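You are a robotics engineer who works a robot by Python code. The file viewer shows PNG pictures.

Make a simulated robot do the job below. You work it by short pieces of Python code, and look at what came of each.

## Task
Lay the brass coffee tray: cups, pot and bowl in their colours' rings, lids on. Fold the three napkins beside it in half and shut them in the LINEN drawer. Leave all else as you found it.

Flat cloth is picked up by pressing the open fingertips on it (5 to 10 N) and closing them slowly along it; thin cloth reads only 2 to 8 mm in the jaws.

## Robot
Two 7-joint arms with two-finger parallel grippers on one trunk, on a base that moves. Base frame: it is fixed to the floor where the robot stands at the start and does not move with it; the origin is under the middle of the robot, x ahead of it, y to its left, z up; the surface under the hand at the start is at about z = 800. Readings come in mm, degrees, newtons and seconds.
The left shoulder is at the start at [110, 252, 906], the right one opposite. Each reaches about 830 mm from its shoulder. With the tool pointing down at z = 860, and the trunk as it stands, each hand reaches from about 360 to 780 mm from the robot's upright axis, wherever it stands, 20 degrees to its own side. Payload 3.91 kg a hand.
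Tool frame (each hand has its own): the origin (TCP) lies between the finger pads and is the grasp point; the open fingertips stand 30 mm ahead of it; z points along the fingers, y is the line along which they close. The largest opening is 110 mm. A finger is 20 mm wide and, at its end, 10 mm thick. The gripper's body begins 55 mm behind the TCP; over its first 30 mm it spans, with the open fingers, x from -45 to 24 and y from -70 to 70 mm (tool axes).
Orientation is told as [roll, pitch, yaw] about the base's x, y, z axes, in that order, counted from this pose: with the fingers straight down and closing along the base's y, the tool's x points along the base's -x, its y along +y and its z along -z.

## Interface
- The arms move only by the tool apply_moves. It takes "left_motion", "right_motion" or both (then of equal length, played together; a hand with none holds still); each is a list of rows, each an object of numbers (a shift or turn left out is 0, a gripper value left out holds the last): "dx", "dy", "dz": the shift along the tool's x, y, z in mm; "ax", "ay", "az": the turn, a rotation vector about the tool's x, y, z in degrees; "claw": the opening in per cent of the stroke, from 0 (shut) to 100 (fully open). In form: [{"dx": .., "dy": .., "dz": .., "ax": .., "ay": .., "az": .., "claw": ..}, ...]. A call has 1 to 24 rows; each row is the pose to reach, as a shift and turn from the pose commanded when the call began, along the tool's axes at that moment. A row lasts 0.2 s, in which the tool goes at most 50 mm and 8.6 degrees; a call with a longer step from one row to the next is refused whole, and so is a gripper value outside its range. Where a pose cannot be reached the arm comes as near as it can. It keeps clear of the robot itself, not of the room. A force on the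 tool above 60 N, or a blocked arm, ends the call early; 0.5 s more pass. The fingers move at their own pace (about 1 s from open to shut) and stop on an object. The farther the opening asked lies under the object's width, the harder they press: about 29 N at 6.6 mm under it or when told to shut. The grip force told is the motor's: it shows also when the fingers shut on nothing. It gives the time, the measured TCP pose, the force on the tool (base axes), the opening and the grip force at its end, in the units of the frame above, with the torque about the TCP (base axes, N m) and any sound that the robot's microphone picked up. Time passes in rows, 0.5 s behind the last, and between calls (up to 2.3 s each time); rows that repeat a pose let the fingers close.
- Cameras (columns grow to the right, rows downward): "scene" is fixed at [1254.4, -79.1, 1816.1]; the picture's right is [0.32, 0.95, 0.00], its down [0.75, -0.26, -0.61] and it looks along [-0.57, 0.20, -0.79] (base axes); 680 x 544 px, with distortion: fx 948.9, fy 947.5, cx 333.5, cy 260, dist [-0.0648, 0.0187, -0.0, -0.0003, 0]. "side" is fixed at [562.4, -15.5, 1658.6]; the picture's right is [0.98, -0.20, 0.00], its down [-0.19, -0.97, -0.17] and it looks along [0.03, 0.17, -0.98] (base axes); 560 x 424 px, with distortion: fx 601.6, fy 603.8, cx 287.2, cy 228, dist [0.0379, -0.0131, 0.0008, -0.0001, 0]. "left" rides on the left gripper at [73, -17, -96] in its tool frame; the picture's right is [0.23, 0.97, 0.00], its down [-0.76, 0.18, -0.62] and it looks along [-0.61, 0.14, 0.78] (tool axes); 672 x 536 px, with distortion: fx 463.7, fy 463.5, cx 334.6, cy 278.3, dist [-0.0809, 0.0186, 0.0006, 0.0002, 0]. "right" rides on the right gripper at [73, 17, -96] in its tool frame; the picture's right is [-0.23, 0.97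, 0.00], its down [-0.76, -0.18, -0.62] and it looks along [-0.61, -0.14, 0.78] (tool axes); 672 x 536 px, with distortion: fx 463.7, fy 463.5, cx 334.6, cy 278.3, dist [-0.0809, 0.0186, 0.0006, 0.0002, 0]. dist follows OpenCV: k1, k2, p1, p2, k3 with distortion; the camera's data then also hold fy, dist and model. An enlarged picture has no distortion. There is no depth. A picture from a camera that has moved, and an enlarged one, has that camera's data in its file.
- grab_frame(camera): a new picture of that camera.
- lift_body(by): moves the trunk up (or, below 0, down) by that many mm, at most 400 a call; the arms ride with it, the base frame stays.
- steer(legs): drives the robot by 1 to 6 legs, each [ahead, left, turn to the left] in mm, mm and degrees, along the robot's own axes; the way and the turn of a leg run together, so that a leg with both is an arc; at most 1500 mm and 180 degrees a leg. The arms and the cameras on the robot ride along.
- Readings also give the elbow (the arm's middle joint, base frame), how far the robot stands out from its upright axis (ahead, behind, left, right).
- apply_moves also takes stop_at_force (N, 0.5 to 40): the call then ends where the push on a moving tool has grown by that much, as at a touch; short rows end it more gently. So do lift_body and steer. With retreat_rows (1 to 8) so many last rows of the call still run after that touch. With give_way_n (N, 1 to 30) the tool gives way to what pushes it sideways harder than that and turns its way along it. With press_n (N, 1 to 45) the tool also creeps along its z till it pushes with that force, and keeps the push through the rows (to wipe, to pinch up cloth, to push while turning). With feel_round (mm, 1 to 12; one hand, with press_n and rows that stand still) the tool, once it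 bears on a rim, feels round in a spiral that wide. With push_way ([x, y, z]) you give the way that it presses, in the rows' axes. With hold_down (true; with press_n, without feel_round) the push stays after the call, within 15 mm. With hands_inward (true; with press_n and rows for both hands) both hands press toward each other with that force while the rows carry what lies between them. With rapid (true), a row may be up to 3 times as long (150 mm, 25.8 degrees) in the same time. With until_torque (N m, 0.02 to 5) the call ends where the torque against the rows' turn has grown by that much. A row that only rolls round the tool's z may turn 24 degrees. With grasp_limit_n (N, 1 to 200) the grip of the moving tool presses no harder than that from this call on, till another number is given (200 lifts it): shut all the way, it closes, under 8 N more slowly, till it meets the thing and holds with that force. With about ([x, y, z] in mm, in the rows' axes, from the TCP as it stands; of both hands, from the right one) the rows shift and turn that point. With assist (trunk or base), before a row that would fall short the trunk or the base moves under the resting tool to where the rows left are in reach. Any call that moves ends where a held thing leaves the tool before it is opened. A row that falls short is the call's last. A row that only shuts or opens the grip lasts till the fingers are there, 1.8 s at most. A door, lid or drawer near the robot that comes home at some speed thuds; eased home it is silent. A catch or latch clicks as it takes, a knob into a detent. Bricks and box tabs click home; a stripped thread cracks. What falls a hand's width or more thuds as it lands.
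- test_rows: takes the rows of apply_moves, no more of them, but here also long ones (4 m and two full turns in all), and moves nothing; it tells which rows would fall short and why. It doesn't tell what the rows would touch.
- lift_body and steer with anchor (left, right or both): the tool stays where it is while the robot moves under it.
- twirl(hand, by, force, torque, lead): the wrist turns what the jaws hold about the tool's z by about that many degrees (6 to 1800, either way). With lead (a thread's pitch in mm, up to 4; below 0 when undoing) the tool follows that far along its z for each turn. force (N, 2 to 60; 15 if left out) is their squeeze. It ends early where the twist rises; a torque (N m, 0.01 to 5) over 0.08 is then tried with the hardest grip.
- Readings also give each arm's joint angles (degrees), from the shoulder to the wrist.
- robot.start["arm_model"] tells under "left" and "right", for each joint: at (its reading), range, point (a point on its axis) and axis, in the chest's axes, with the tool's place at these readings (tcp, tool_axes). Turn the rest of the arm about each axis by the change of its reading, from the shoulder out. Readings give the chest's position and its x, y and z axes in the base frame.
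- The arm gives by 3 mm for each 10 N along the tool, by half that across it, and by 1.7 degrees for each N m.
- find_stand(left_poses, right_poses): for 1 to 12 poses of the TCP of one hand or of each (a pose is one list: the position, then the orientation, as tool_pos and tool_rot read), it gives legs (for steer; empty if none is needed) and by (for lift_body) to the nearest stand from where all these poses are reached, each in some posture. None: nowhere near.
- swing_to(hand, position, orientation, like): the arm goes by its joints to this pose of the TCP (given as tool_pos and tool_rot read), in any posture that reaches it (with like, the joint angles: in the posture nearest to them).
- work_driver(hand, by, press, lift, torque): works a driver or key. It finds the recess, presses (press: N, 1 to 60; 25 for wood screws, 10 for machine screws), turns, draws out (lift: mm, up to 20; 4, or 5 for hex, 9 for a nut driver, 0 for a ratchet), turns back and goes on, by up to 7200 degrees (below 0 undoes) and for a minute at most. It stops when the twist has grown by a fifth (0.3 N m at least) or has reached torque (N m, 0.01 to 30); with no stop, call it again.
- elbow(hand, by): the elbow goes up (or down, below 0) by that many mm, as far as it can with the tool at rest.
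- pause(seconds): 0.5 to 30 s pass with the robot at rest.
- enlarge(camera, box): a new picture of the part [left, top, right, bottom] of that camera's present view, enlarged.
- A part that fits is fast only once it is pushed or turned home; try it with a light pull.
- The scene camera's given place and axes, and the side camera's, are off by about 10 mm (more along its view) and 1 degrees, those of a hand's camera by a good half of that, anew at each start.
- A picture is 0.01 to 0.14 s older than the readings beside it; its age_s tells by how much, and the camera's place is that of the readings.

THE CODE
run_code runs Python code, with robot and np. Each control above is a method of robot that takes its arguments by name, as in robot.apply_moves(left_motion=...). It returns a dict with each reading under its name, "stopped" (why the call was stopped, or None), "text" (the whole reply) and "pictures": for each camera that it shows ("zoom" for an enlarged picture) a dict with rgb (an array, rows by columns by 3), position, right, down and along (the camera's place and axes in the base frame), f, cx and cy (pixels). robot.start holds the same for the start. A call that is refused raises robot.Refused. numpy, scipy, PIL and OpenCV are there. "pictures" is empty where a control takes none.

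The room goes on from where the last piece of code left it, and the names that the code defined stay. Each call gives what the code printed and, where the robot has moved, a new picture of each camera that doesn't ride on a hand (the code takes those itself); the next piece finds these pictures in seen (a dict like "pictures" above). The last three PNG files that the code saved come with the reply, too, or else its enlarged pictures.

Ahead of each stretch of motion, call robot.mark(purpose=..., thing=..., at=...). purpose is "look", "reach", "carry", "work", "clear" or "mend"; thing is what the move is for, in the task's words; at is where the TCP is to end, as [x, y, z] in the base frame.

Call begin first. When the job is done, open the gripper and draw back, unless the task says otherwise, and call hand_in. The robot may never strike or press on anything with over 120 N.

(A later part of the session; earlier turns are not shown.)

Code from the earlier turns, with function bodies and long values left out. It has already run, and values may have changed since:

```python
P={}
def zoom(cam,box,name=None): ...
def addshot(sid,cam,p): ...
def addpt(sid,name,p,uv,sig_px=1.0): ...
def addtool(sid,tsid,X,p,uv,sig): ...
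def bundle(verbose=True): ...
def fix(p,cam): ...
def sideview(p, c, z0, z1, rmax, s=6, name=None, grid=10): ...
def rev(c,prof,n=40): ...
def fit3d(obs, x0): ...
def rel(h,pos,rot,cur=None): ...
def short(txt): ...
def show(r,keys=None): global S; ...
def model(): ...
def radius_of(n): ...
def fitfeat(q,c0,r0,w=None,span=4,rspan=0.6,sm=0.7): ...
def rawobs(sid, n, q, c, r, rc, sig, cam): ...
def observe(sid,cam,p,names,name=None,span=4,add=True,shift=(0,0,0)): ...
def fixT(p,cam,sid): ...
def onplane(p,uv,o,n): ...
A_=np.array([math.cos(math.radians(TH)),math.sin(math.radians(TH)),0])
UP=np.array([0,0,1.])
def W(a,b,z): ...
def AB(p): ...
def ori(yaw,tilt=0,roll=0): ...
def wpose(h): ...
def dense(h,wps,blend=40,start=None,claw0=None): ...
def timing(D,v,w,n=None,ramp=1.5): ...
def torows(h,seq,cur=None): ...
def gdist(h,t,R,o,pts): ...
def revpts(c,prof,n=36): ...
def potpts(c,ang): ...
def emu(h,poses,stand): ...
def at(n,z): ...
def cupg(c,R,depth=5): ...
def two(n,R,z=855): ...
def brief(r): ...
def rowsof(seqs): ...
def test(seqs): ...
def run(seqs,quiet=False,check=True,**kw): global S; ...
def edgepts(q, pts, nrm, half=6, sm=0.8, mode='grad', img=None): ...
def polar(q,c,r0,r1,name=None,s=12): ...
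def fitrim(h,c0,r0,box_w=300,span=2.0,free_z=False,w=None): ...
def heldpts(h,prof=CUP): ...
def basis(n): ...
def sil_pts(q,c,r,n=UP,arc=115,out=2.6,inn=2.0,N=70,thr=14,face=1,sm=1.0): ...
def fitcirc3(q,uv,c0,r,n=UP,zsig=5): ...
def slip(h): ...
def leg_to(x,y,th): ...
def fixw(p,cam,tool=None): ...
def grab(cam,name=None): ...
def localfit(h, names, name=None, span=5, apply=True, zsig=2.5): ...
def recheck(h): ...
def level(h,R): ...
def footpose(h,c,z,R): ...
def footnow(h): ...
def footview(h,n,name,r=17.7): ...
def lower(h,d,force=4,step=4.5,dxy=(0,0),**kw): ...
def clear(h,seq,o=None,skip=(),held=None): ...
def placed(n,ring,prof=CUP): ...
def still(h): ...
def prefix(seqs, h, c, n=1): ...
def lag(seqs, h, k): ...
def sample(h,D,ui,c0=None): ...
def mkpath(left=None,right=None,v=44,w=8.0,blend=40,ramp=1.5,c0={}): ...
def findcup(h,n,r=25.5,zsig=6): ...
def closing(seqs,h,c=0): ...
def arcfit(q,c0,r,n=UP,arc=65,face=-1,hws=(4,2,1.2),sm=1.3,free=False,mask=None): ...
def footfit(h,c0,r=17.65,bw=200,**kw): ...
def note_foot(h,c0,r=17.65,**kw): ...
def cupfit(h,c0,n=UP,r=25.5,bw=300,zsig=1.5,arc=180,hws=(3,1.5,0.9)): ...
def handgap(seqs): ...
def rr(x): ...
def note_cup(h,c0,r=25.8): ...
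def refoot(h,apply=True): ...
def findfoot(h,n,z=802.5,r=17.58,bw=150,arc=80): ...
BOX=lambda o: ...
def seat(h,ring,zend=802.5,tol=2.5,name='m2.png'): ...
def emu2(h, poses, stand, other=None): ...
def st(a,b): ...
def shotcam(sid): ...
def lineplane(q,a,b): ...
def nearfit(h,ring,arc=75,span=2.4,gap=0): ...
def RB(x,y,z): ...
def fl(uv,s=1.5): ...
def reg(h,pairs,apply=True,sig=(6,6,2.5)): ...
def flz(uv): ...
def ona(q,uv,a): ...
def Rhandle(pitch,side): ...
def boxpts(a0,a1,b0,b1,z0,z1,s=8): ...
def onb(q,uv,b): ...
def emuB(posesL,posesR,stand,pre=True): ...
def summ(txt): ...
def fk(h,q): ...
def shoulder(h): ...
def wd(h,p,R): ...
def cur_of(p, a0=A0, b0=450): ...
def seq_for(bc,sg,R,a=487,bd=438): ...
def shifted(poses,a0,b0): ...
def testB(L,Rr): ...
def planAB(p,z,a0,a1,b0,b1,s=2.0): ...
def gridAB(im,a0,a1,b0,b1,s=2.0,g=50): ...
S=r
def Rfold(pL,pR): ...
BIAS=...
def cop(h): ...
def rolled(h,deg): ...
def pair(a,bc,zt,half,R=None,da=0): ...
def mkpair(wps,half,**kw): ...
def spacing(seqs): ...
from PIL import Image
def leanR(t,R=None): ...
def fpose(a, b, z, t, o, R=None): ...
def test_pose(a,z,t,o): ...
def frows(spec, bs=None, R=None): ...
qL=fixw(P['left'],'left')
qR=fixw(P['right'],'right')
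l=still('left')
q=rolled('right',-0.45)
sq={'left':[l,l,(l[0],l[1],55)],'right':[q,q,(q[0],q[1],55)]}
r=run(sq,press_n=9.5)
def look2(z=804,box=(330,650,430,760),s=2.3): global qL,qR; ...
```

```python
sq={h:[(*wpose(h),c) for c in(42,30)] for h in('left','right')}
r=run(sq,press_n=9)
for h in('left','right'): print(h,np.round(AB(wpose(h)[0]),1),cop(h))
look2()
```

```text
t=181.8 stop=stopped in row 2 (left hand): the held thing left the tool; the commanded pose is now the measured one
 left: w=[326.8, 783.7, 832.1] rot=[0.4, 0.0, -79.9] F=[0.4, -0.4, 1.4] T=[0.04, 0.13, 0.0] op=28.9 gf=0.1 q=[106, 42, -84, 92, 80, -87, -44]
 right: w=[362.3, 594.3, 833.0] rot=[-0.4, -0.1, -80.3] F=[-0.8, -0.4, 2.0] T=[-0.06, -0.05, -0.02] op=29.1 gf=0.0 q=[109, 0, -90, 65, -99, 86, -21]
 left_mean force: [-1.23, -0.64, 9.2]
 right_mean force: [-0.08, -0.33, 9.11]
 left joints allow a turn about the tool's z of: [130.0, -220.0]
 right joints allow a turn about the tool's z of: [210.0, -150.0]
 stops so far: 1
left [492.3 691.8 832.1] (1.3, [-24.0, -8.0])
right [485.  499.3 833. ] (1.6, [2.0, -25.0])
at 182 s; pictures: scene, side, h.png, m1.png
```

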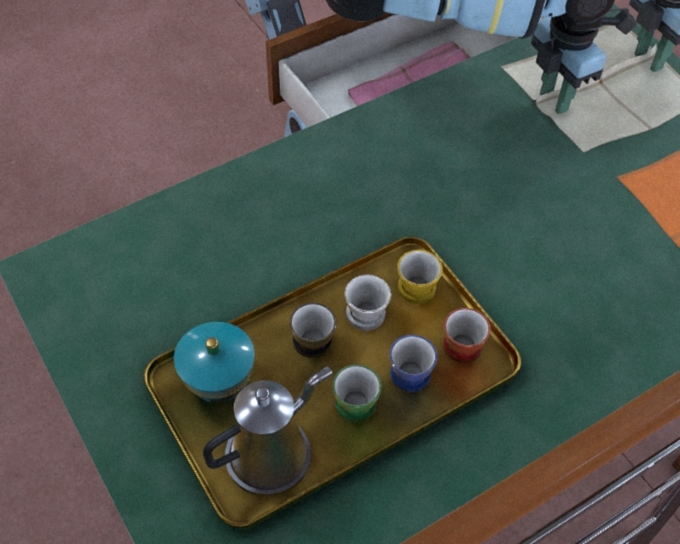

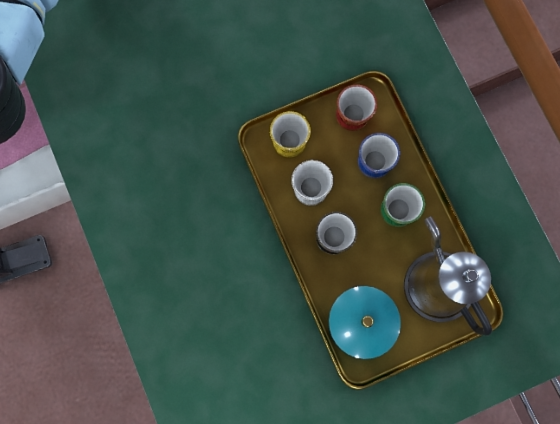

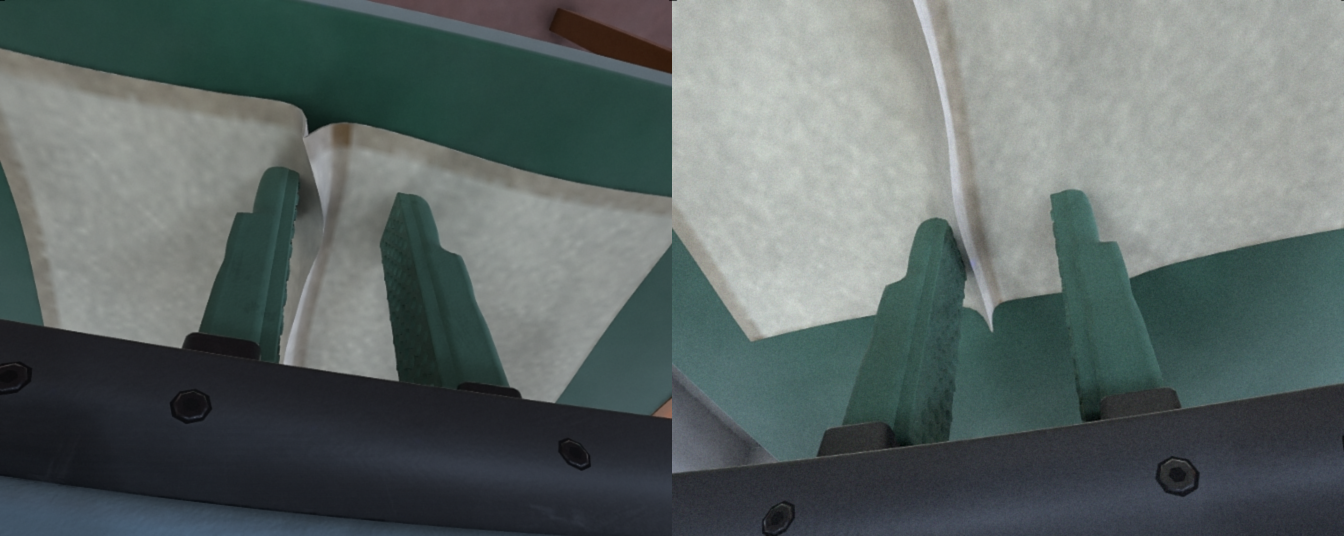

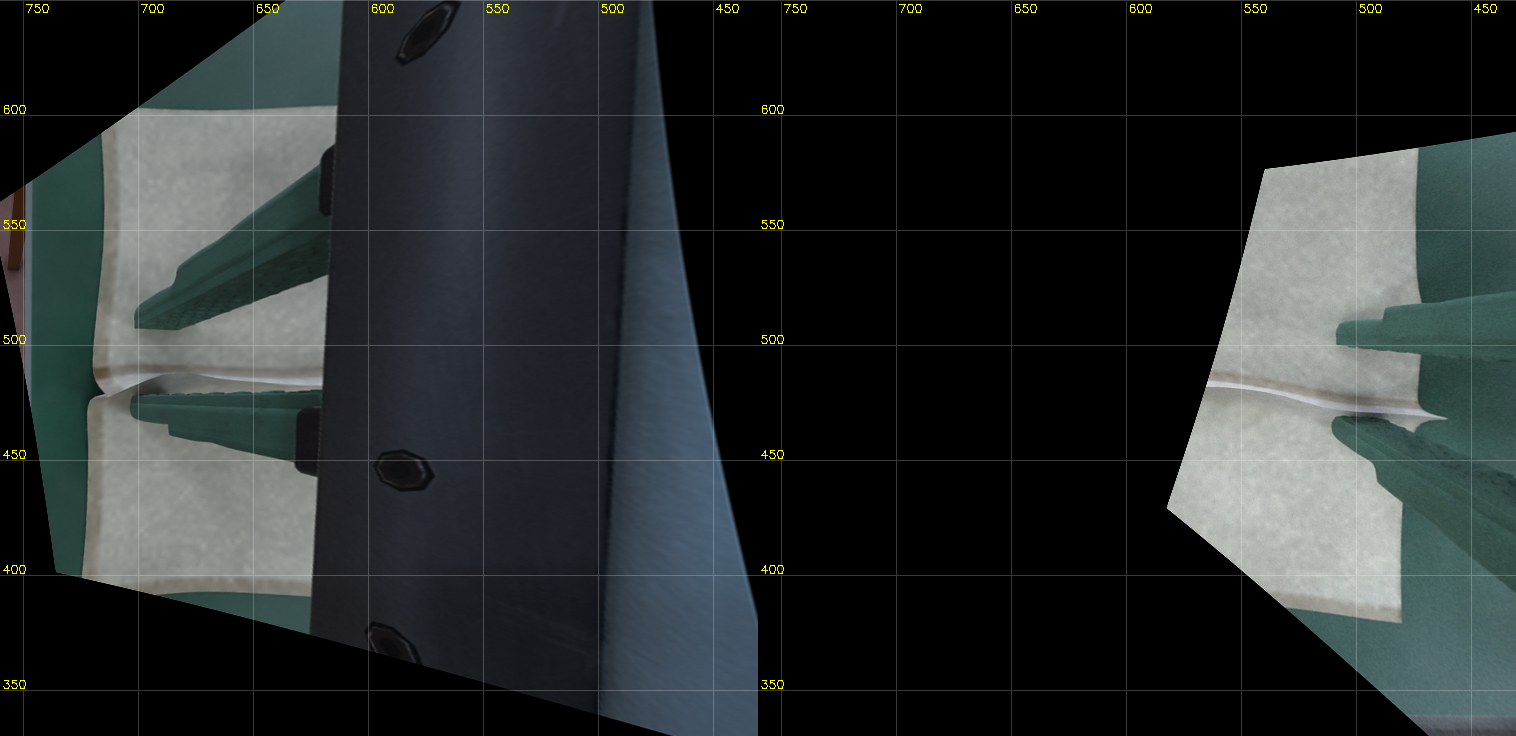

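```python
a=zoom('left',[240,80,400,208]);b=zoom('right',[240,230,400,358]);c=zoom('scene',[520,70,590,126])
Image.fromarray(np.hstack([a['rgb'],b['rgb']])).save('z.png');Image.fromarray(c['rgb']).save('z2.png')
for uv in [(285,100),(302,110),(305,135),(330,123),(345,122)]: print(uv,np.round(onb(qL,uv,721),1))
for uv in [(300,308),(312,316),(320,332),(325,303),(340,298)]: print(uv,np.round(onb(qR,uv,473),1))
```

```text
(285, 100) [[471.4 721.  798.6]]
(302, 110) [[476.4 721.  804.4]]
(305, 135) [[477.9 721.  821.5]]
(330, 123) [[483.9 721.  810.6]]
(345, 122) [[487.9 721.  807.9]]
(300, 308) [[464.9 473.  803.6]]
(312, 316) [[469.4 473.  808.9]]
(320, 332) [[472.4 473.  817.1]]
(325, 303) [[473.9 473.  803.8]]
(340, 298) [[479.2 473.  802.9]]
at 182 s; pictures: z.png, z2.png
```

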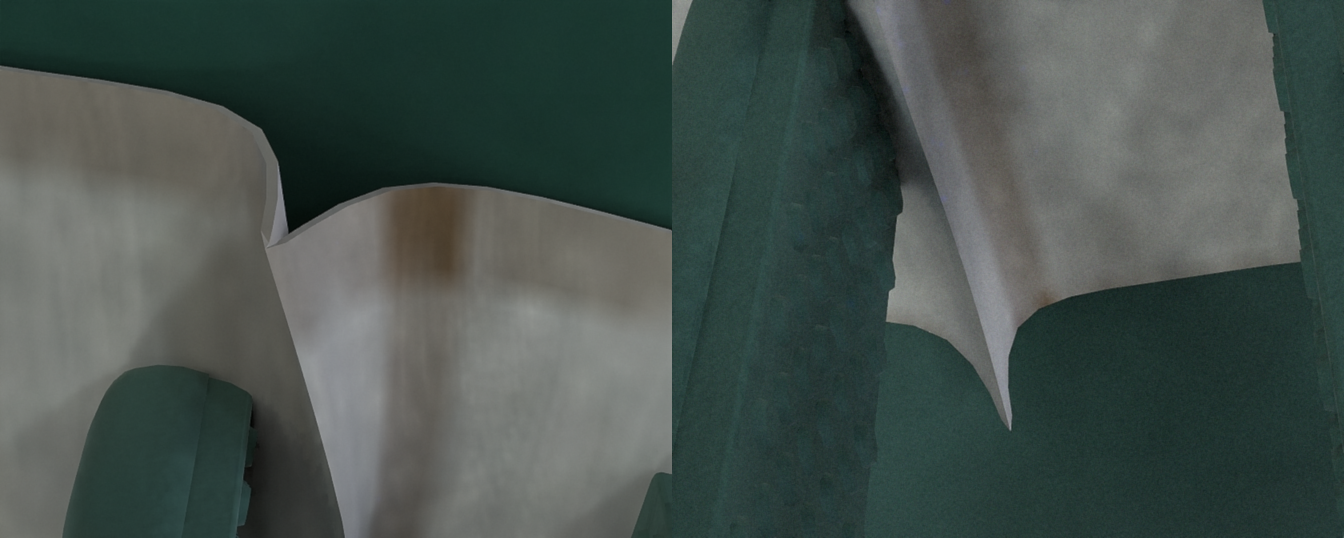

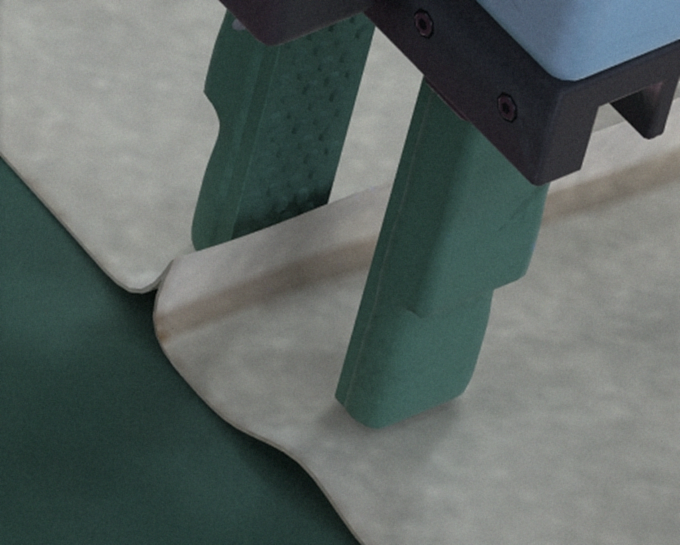

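```python
robot.mark(purpose='mend',thing='white napkin: smooth out the off-centre ridge',at=[float(x) for x in wpose('left')[0]])
sq={h:[(*wpose(h),c) for c in(None,None,45,60)] for h in('left','right')}
r=run(sq,press_n=7)
for h in('left','right'): print(h,np.round(AB(wpose(h)[0]),1),cop(h))
look2()
```

```text
t=183.2 stop=None
 left: w=[328.4, 783.7, 832.2] rot=[0.9, 0.0, -79.8] F=[5.9, 0.5, 7.2] T=[0.03, 0.21, -0.02] op=59.0 gf=0.0 q=[106, 42, -84, 92, 79, -87, -44]
 right: w=[364.0, 594.0, 833.1] rot=[-0.2, -0.1, -80.3] F=[2.8, 0.5, 6.9] T=[-0.1, 0.02, 0.03] op=58.8 gf=0.0 q=[109, 0, -90, 65, -100, 86, -21]
 left_mean force: [3.61, 0.57, 6.38]
 right_mean force: [1.41, 0.35, 6.33]
 left joints allow a turn about the tool's z of: [130.0, -220.0]
 right joints allow a turn about the tool's z of: [210.0, -150.0]
 stops so far: 1
left [493.9 691.4 832.2] (7.1, [-39.0, 1.0])
right [486.5 498.6 833.1] (6.5, [-28.0, -10.0])
at 183 s; pictures: scene, side, h.png, m1.png
```

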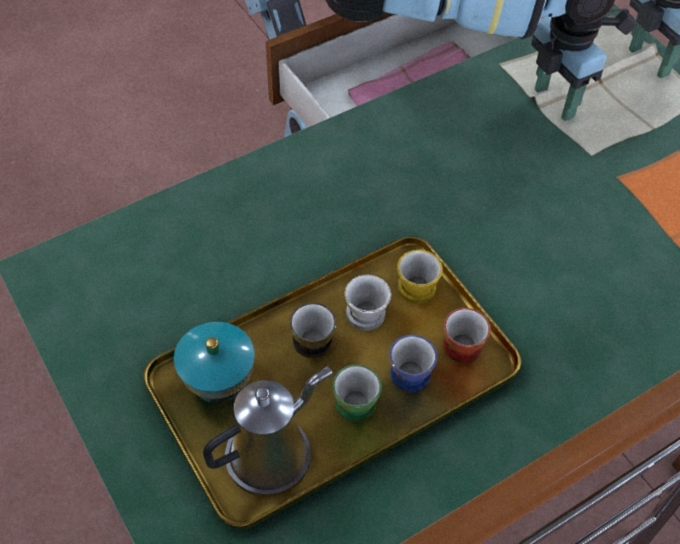

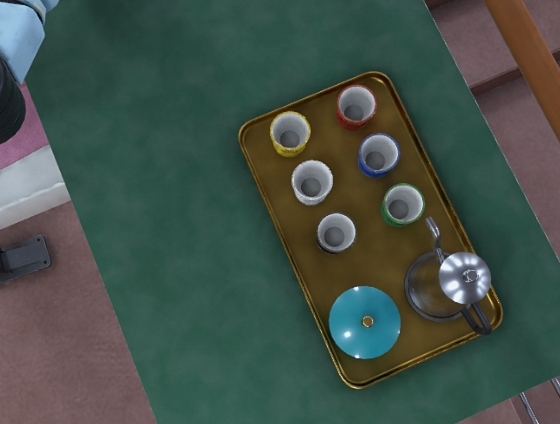

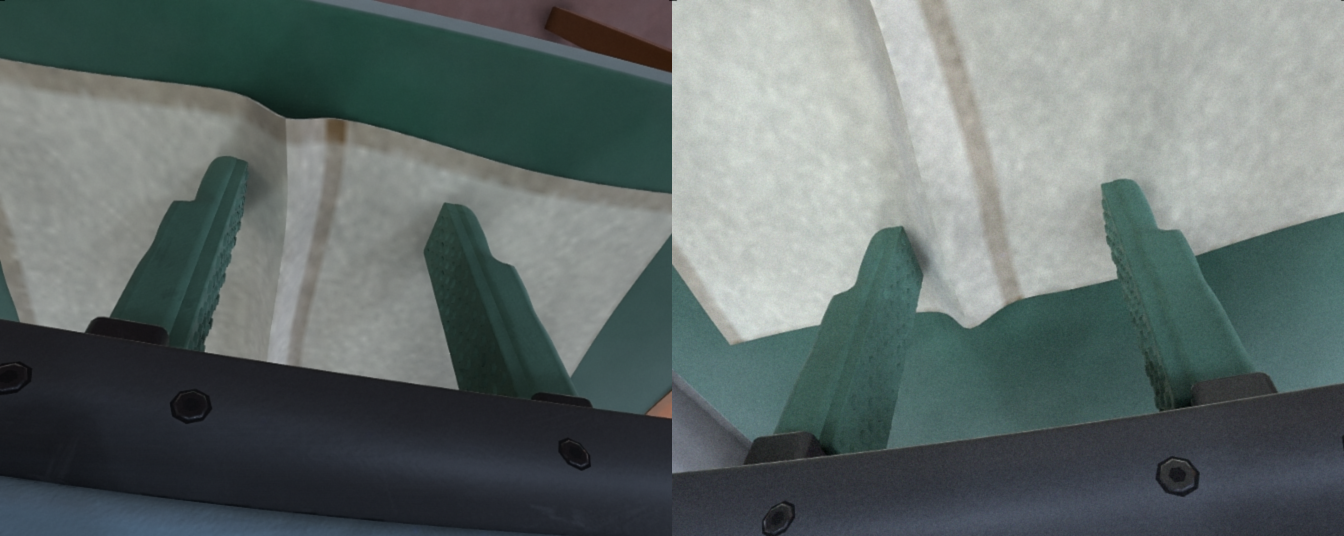

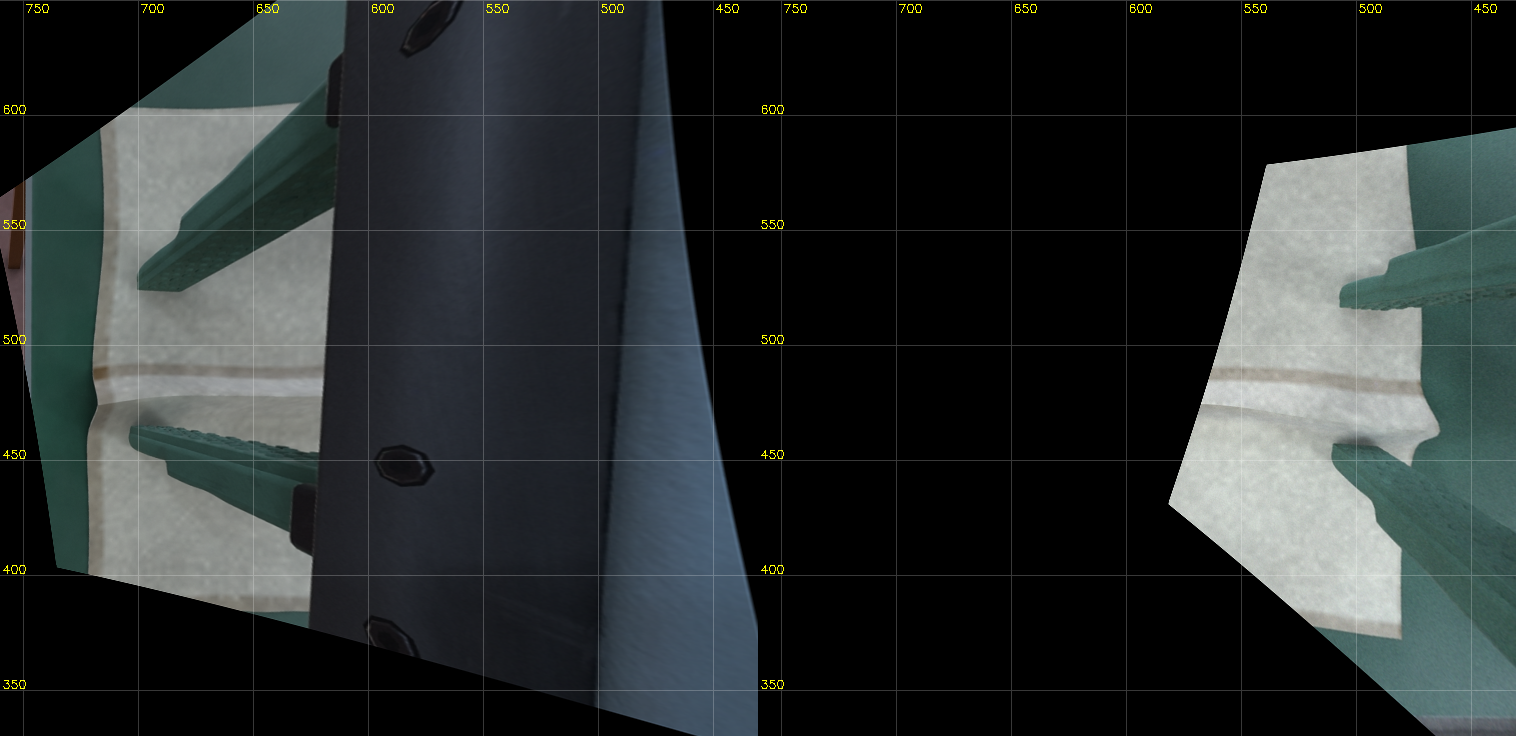

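```python
sq={}
for h in('left','right'):
    t,R=wpose(h);d=A_*1.6
    sq[h]=[(t+UP*8,R,None),(t+UP*15+d,R,None),(t+UP*16+d,R,49),(t+UP*15+d,R,49),(t+UP*11+d,R,49),(t+UP*7.5+d,R,49),(t+UP*5+d,R,49)]
r=run(sq)
for h in('left','right'): print(h,np.round(AB(wpose(h)[0]),1))
look2()
```

```text
t=184.8 stop=None
 left: w=[328.8, 783.8, 834.1] rot=[0.6, 0.1, -79.8] F=[0.3, 0.0, 0.6] T=[0.0, 0.02, -0.02] op=48.9 gf=0.2 q=[106, 42, -83, 92, 79, -87, -44]
 right: w=[363.6, 594.7, 834.1] rot=[-0.3, -0.1, -80.2] F=[-0.3, 0.0, 0.4] T=[-0.01, -0.02, -0.01] op=48.6 gf=0.0 q=[109, 0, -90, 65, -99, 86, -21]
 left joints allow a turn about the tool's z of: [130.0, -220.0]
 right joints allow a turn about the tool's z of: [210.0, -150.0]
 stops so far: 1
left [494.3 691.4 834.1]
right [486.3 499.4 834.1]
at 185 s; pictures: scene, side, h.png, m1.png
```

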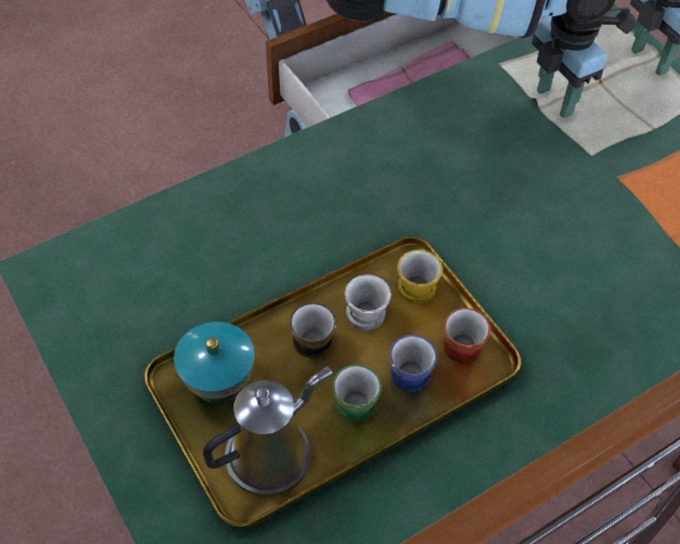

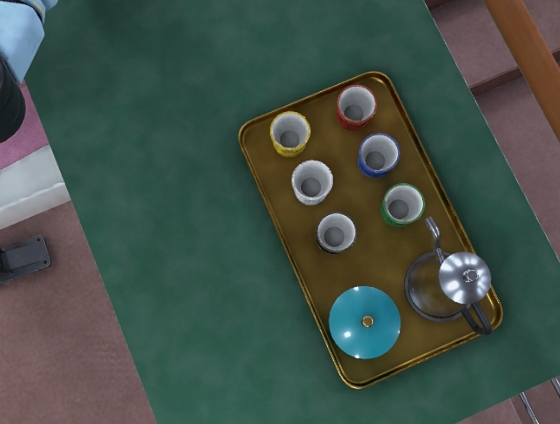

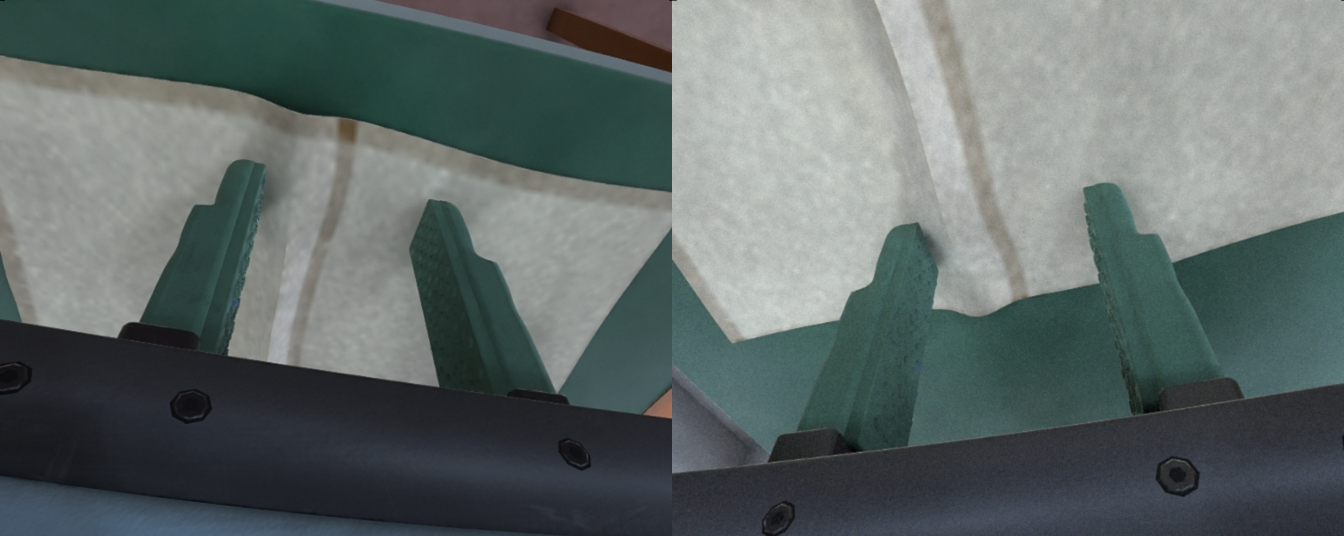

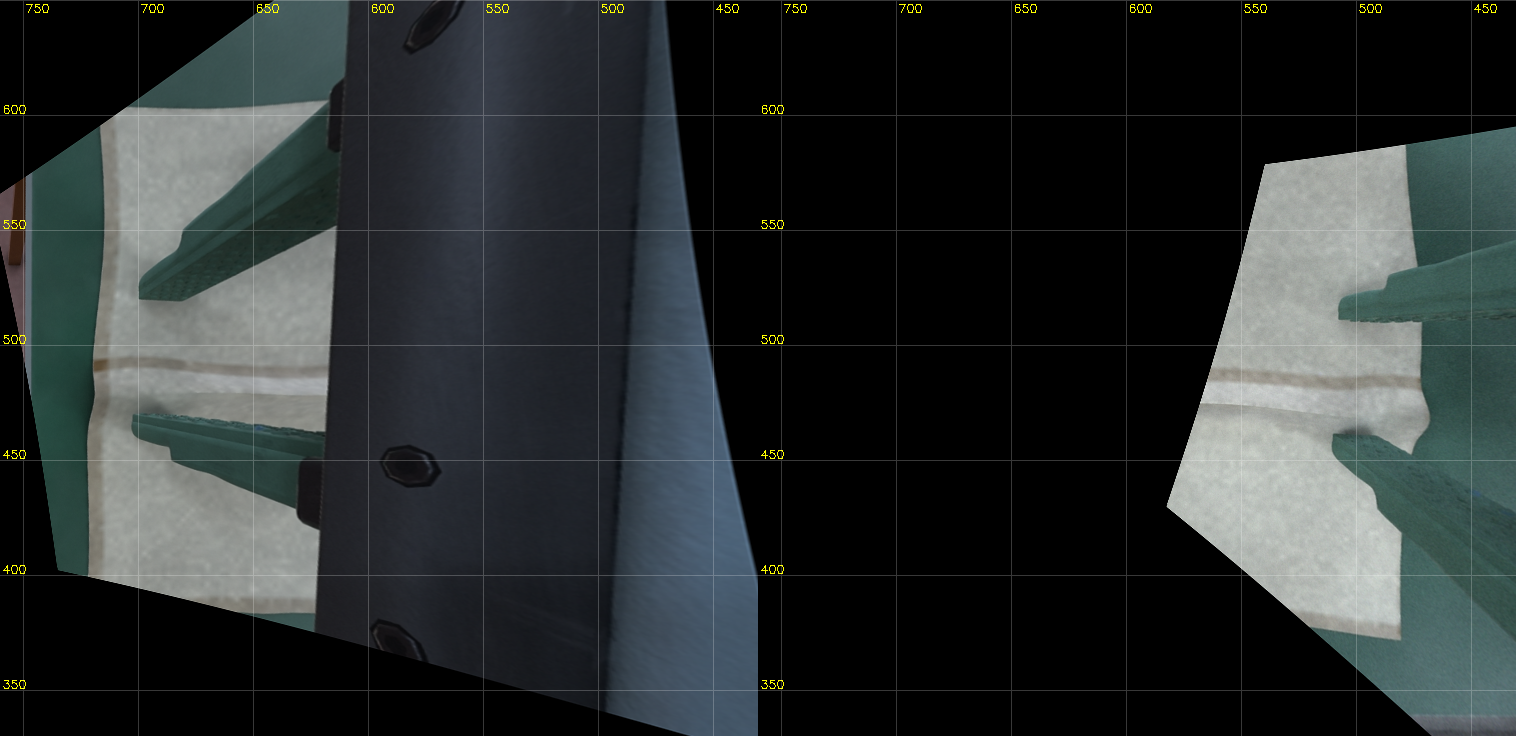

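```python
sq={}
for h in('left','right'):
    p,R,_=rolled(h,-2.0);p=p+UP*0.6
    sq[h]=[(p+(-A_*30)*f,R,None) for f in (0,0,0,0,0.08,0.25,0.45,0.65,0.85,1,1)]
r=run(sq,press_n=4)
for h in('left','right'): print(h,np.round(AB(wpose(h)[0]),1),cop(h))
look2()
```

```text
t=187.2 stop=None
 left: w=[299.6, 777.0, 832.8] rot=[2.4, 0.3, -79.8] F=[3.5, 0.2, 4.0] T=[0.01, 0.12, 0.0] op=48.6 gf=0.2 q=[104, 46, -83, 101, 77, -87, -38]
 right: w=[334.7, 587.8, 834.3] rot=[1.9, -0.2, -80.2] F=[2.4, 1.3, 4.1] T=[-0.04, 0.02, -0.03] op=48.1 gf=0.1 q=[109, 3, -91, 76, -102, 86, -13]
 left joints allow a turn about the tool's z of: [130.0, -210.0]
 right joints allow a turn about the tool's z of: [190.0, -160.0]
 stops so far: 1
left [464.3 691.3 832.8] (3.9, [-31.0, -10.0])
right [456.6 499.  834.3] (3.7, [-45.0, -9.0])
at 187 s; pictures: scene, side, h.png, m1.png
```

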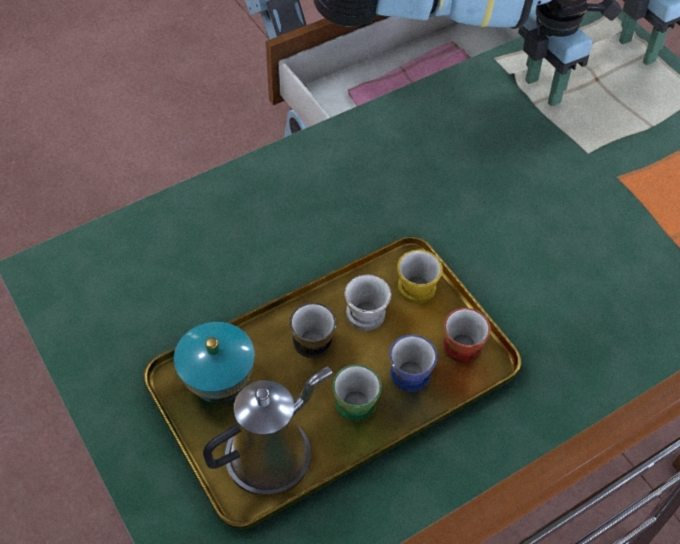

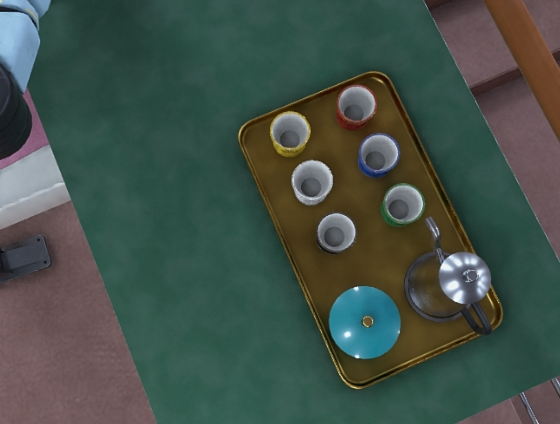

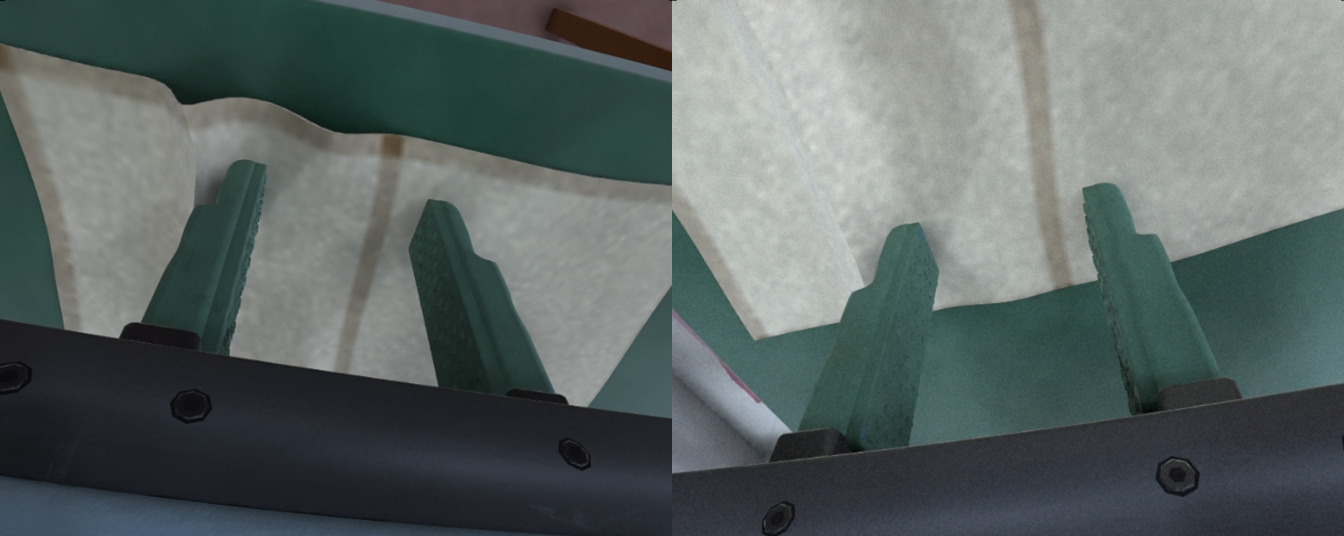

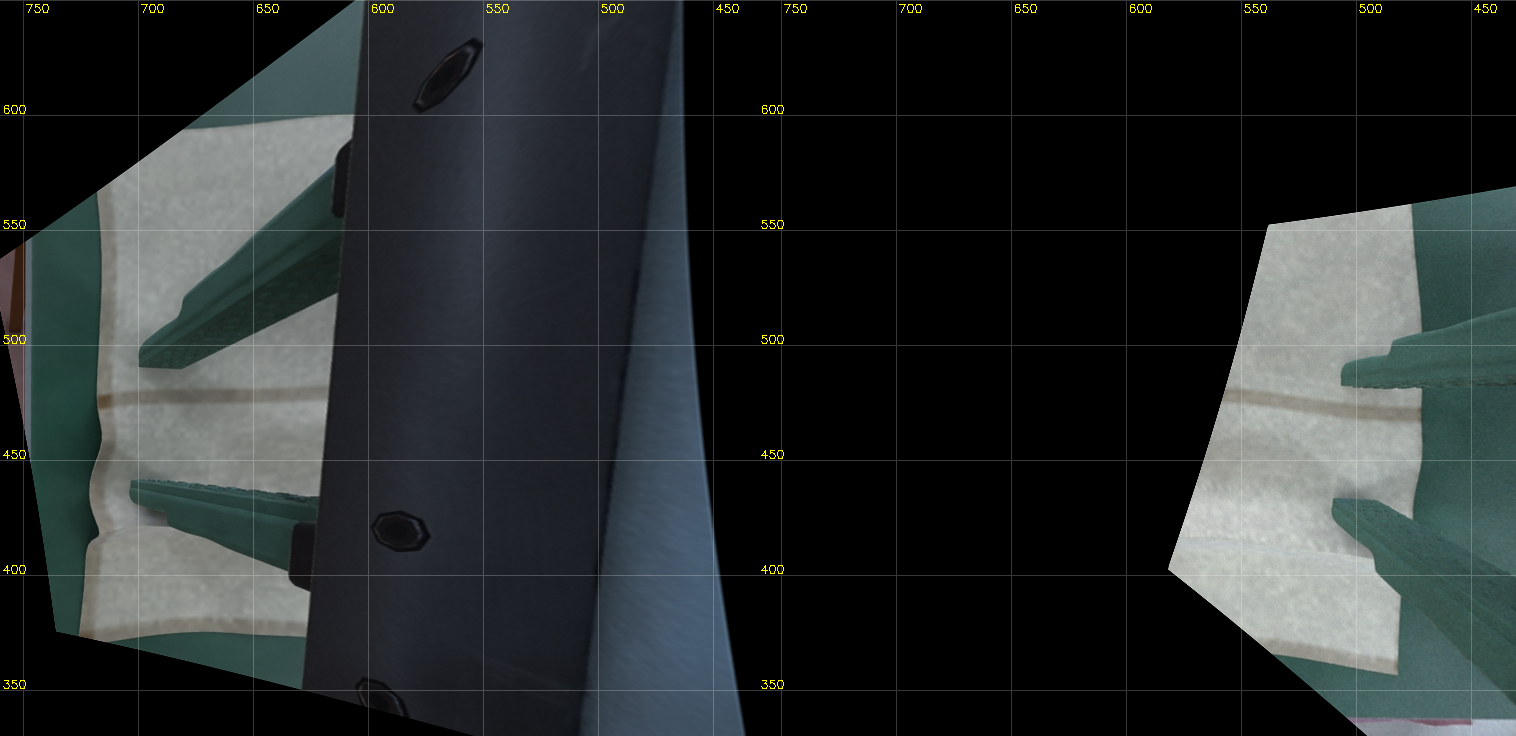

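```python
sq={}
for h,da,dg in(('left',475-464.3,2.3),('right',469.3-456.6,2.0)):
    t,R=wpose(h);p,R2,_=rolled(h,dg);p=p+A_*da
    pm,Rm,_=rolled(h,dg/2)
    sq[h]=[(pm+UP*7,Rm,None),(p-A_*3+UP*11,R2,42),(p+UP*9,R2,42),(p+UP*3,R2,42)]
robot.mark(purpose='reach',thing='white napkin',at=[float(x) for x in sq['left'][-1][0]])
r=run(sq)
for h in('left','right'): BIAS[h]=(np.array(S[h+'_force']),np.array(S[h+'_ft_torque']));print(h,np.round(AB(wpose(h)[0]),1))
look2(box=(400,560,440,740),s=2.6)
```

```text
t=188.5 stop=None
 left: w=[309.9, 780.1, 833.8] rot=[-0.1, -0.2, -79.8] F=[0.2, -0.3, 0.3] T=[0.05, 0.02, -0.02] op=41.6 gf=0.1 q=[105, 44, -82, 96, 79, -88, -41]
 right: w=[346.9, 591.3, 834.9] rot=[-0.2, 0.0, -80.2] F=[-0.4, 0.0, 0.2] T=[-0.02, -0.05, -0.02] op=42.1 gf=0.1 q=[109, 1, -90, 71, -100, 86, -17]
 left joints allow a turn about the tool's z of: [130.0, -220.0]
 right joints allow a turn about the tool's z of: [190.0, -150.0]
 stops so far: 1
left [475.  692.  833.8]
right [469.3 499.7 834.9]
at 188 s; pictures: scene, side, h.png, m1.png
```

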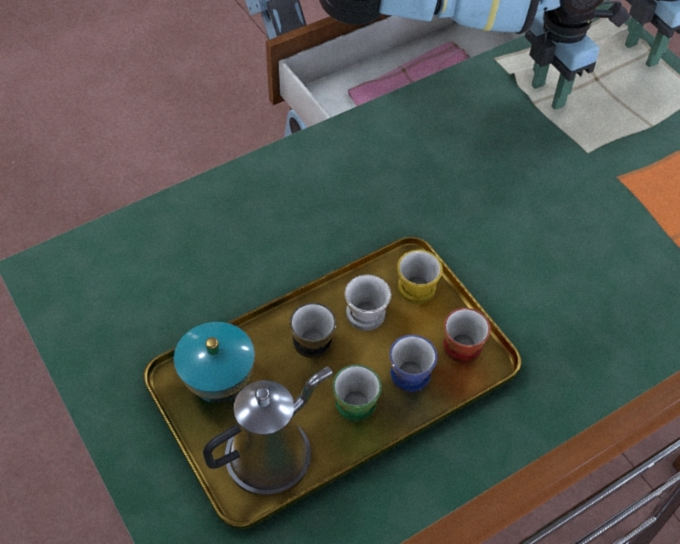

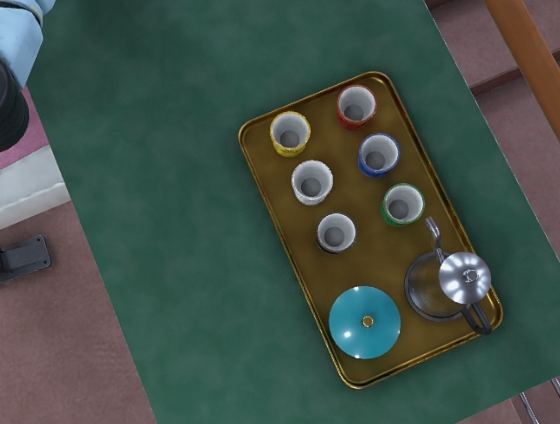

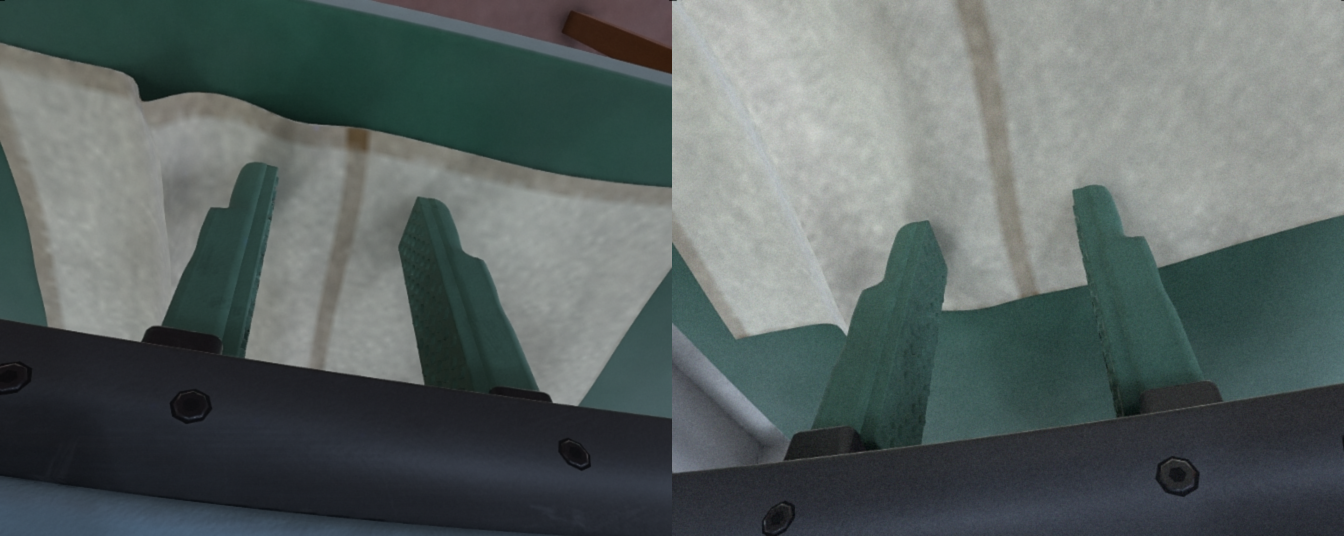

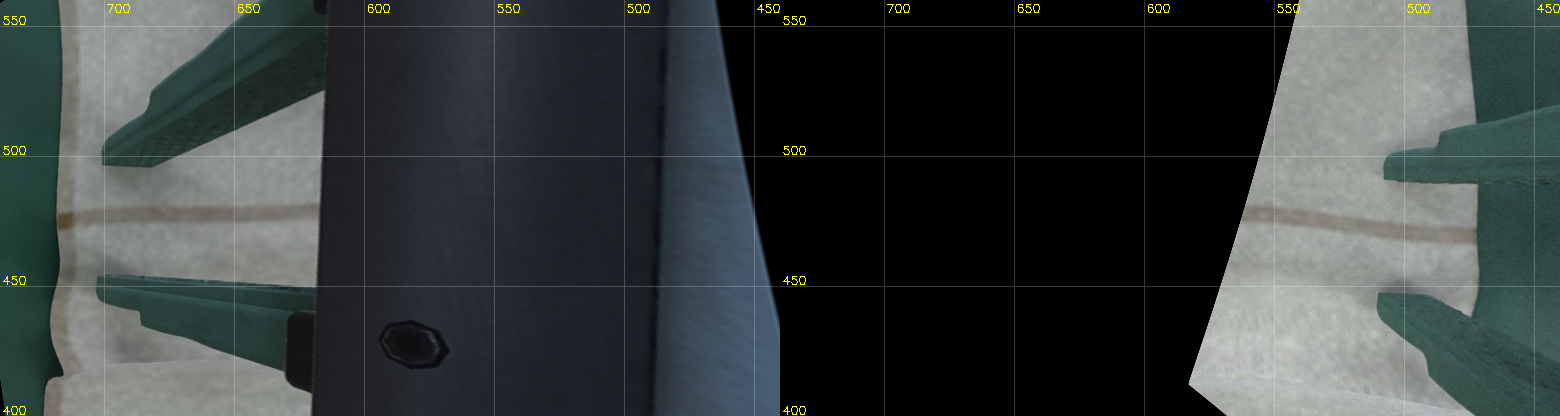

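```python
robot.mark(purpose='work',thing='white napkin: pinch up its middle line',at=[float(x) for x in wpose('left')[0]])
r=run({'left':[rolled('left',-0.45)]*5,'right':[rolled('right',0.15)]*5},press_n=9)
for h in('left','right'): print(h,np.round(AB(wpose(h)[0]),1),cop(h))
```

```text
t=189.7 stop=None
 left: w=[309.5, 779.9, 831.8] rot=[0.6, 0.1, -79.8] F=[0.7, 1.6, 7.5] T=[0.06, 0.13, -0.04] op=41.3 gf=0.0 q=[104, 44, -82, 96, 78, -88, -41]
 right: w=[347.1, 591.2, 832.9] rot=[-0.2, 0.0, -80.3] F=[0.2, -0.6, 10.5] T=[-0.16, 0.05, -0.02] op=42.1 gf=0.1 q=[109, 1, -90, 70, -100, 86, -18]
 left_mean force: [0.39, 1.14, 9.04]
 right_mean force: [0.52, -0.39, 9.35]
 left joints allow a turn about the tool's z of: [130.0, -220.0]
 right joints allow a turn about the tool's z of: [190.0, -150.0]
 stops so far: 1
left [474.6 691.9 831.8] (7.2, [-18.0, -3.0])
right [469.4 499.6 832.9] (10.3, [-14.0, -9.0])
at 190 s; pictures: scene, side
```

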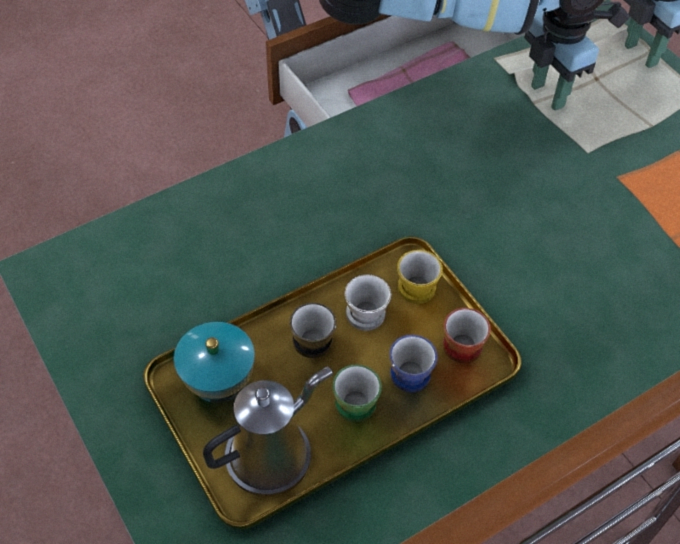

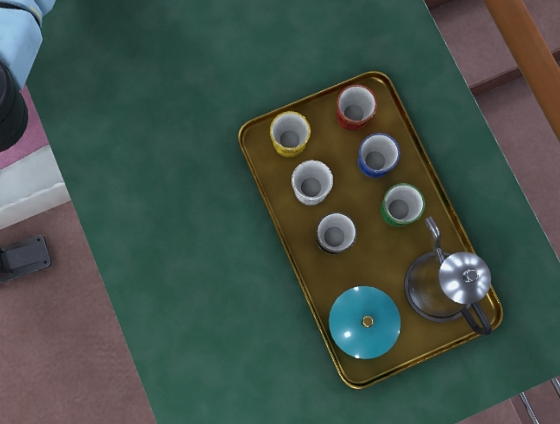

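```python
r=run({'left':[rolled('left',0.38)]*3,'right':[rolled('right',0.33)]*3},press_n=9.5,quiet=True)
c={h:cop(h) for h in('left','right')};print(c,S['left_tool_rot'],S['right_tool_rot'])
if all(abs(c[h][1][0])<=11 for h in c):
    r=run({h:[(*wpose(h),29)] for h in('left','right')},press_n=9.5)
    for h in('left','right'): print(h,np.round(AB(wpose(h)[0]),1),cop(h))
look2(box=(400,560,440,740),s=2.6)
```

```text
{'left': (9.6, [-12.0, 3.0]), 'right': (9.5, [14.0, -9.0])} [0.5, 0.1, -79.7] [-0.4, -0.3, -80.3]
at 191 s; pictures: scene, side, h.png, m1.png
```

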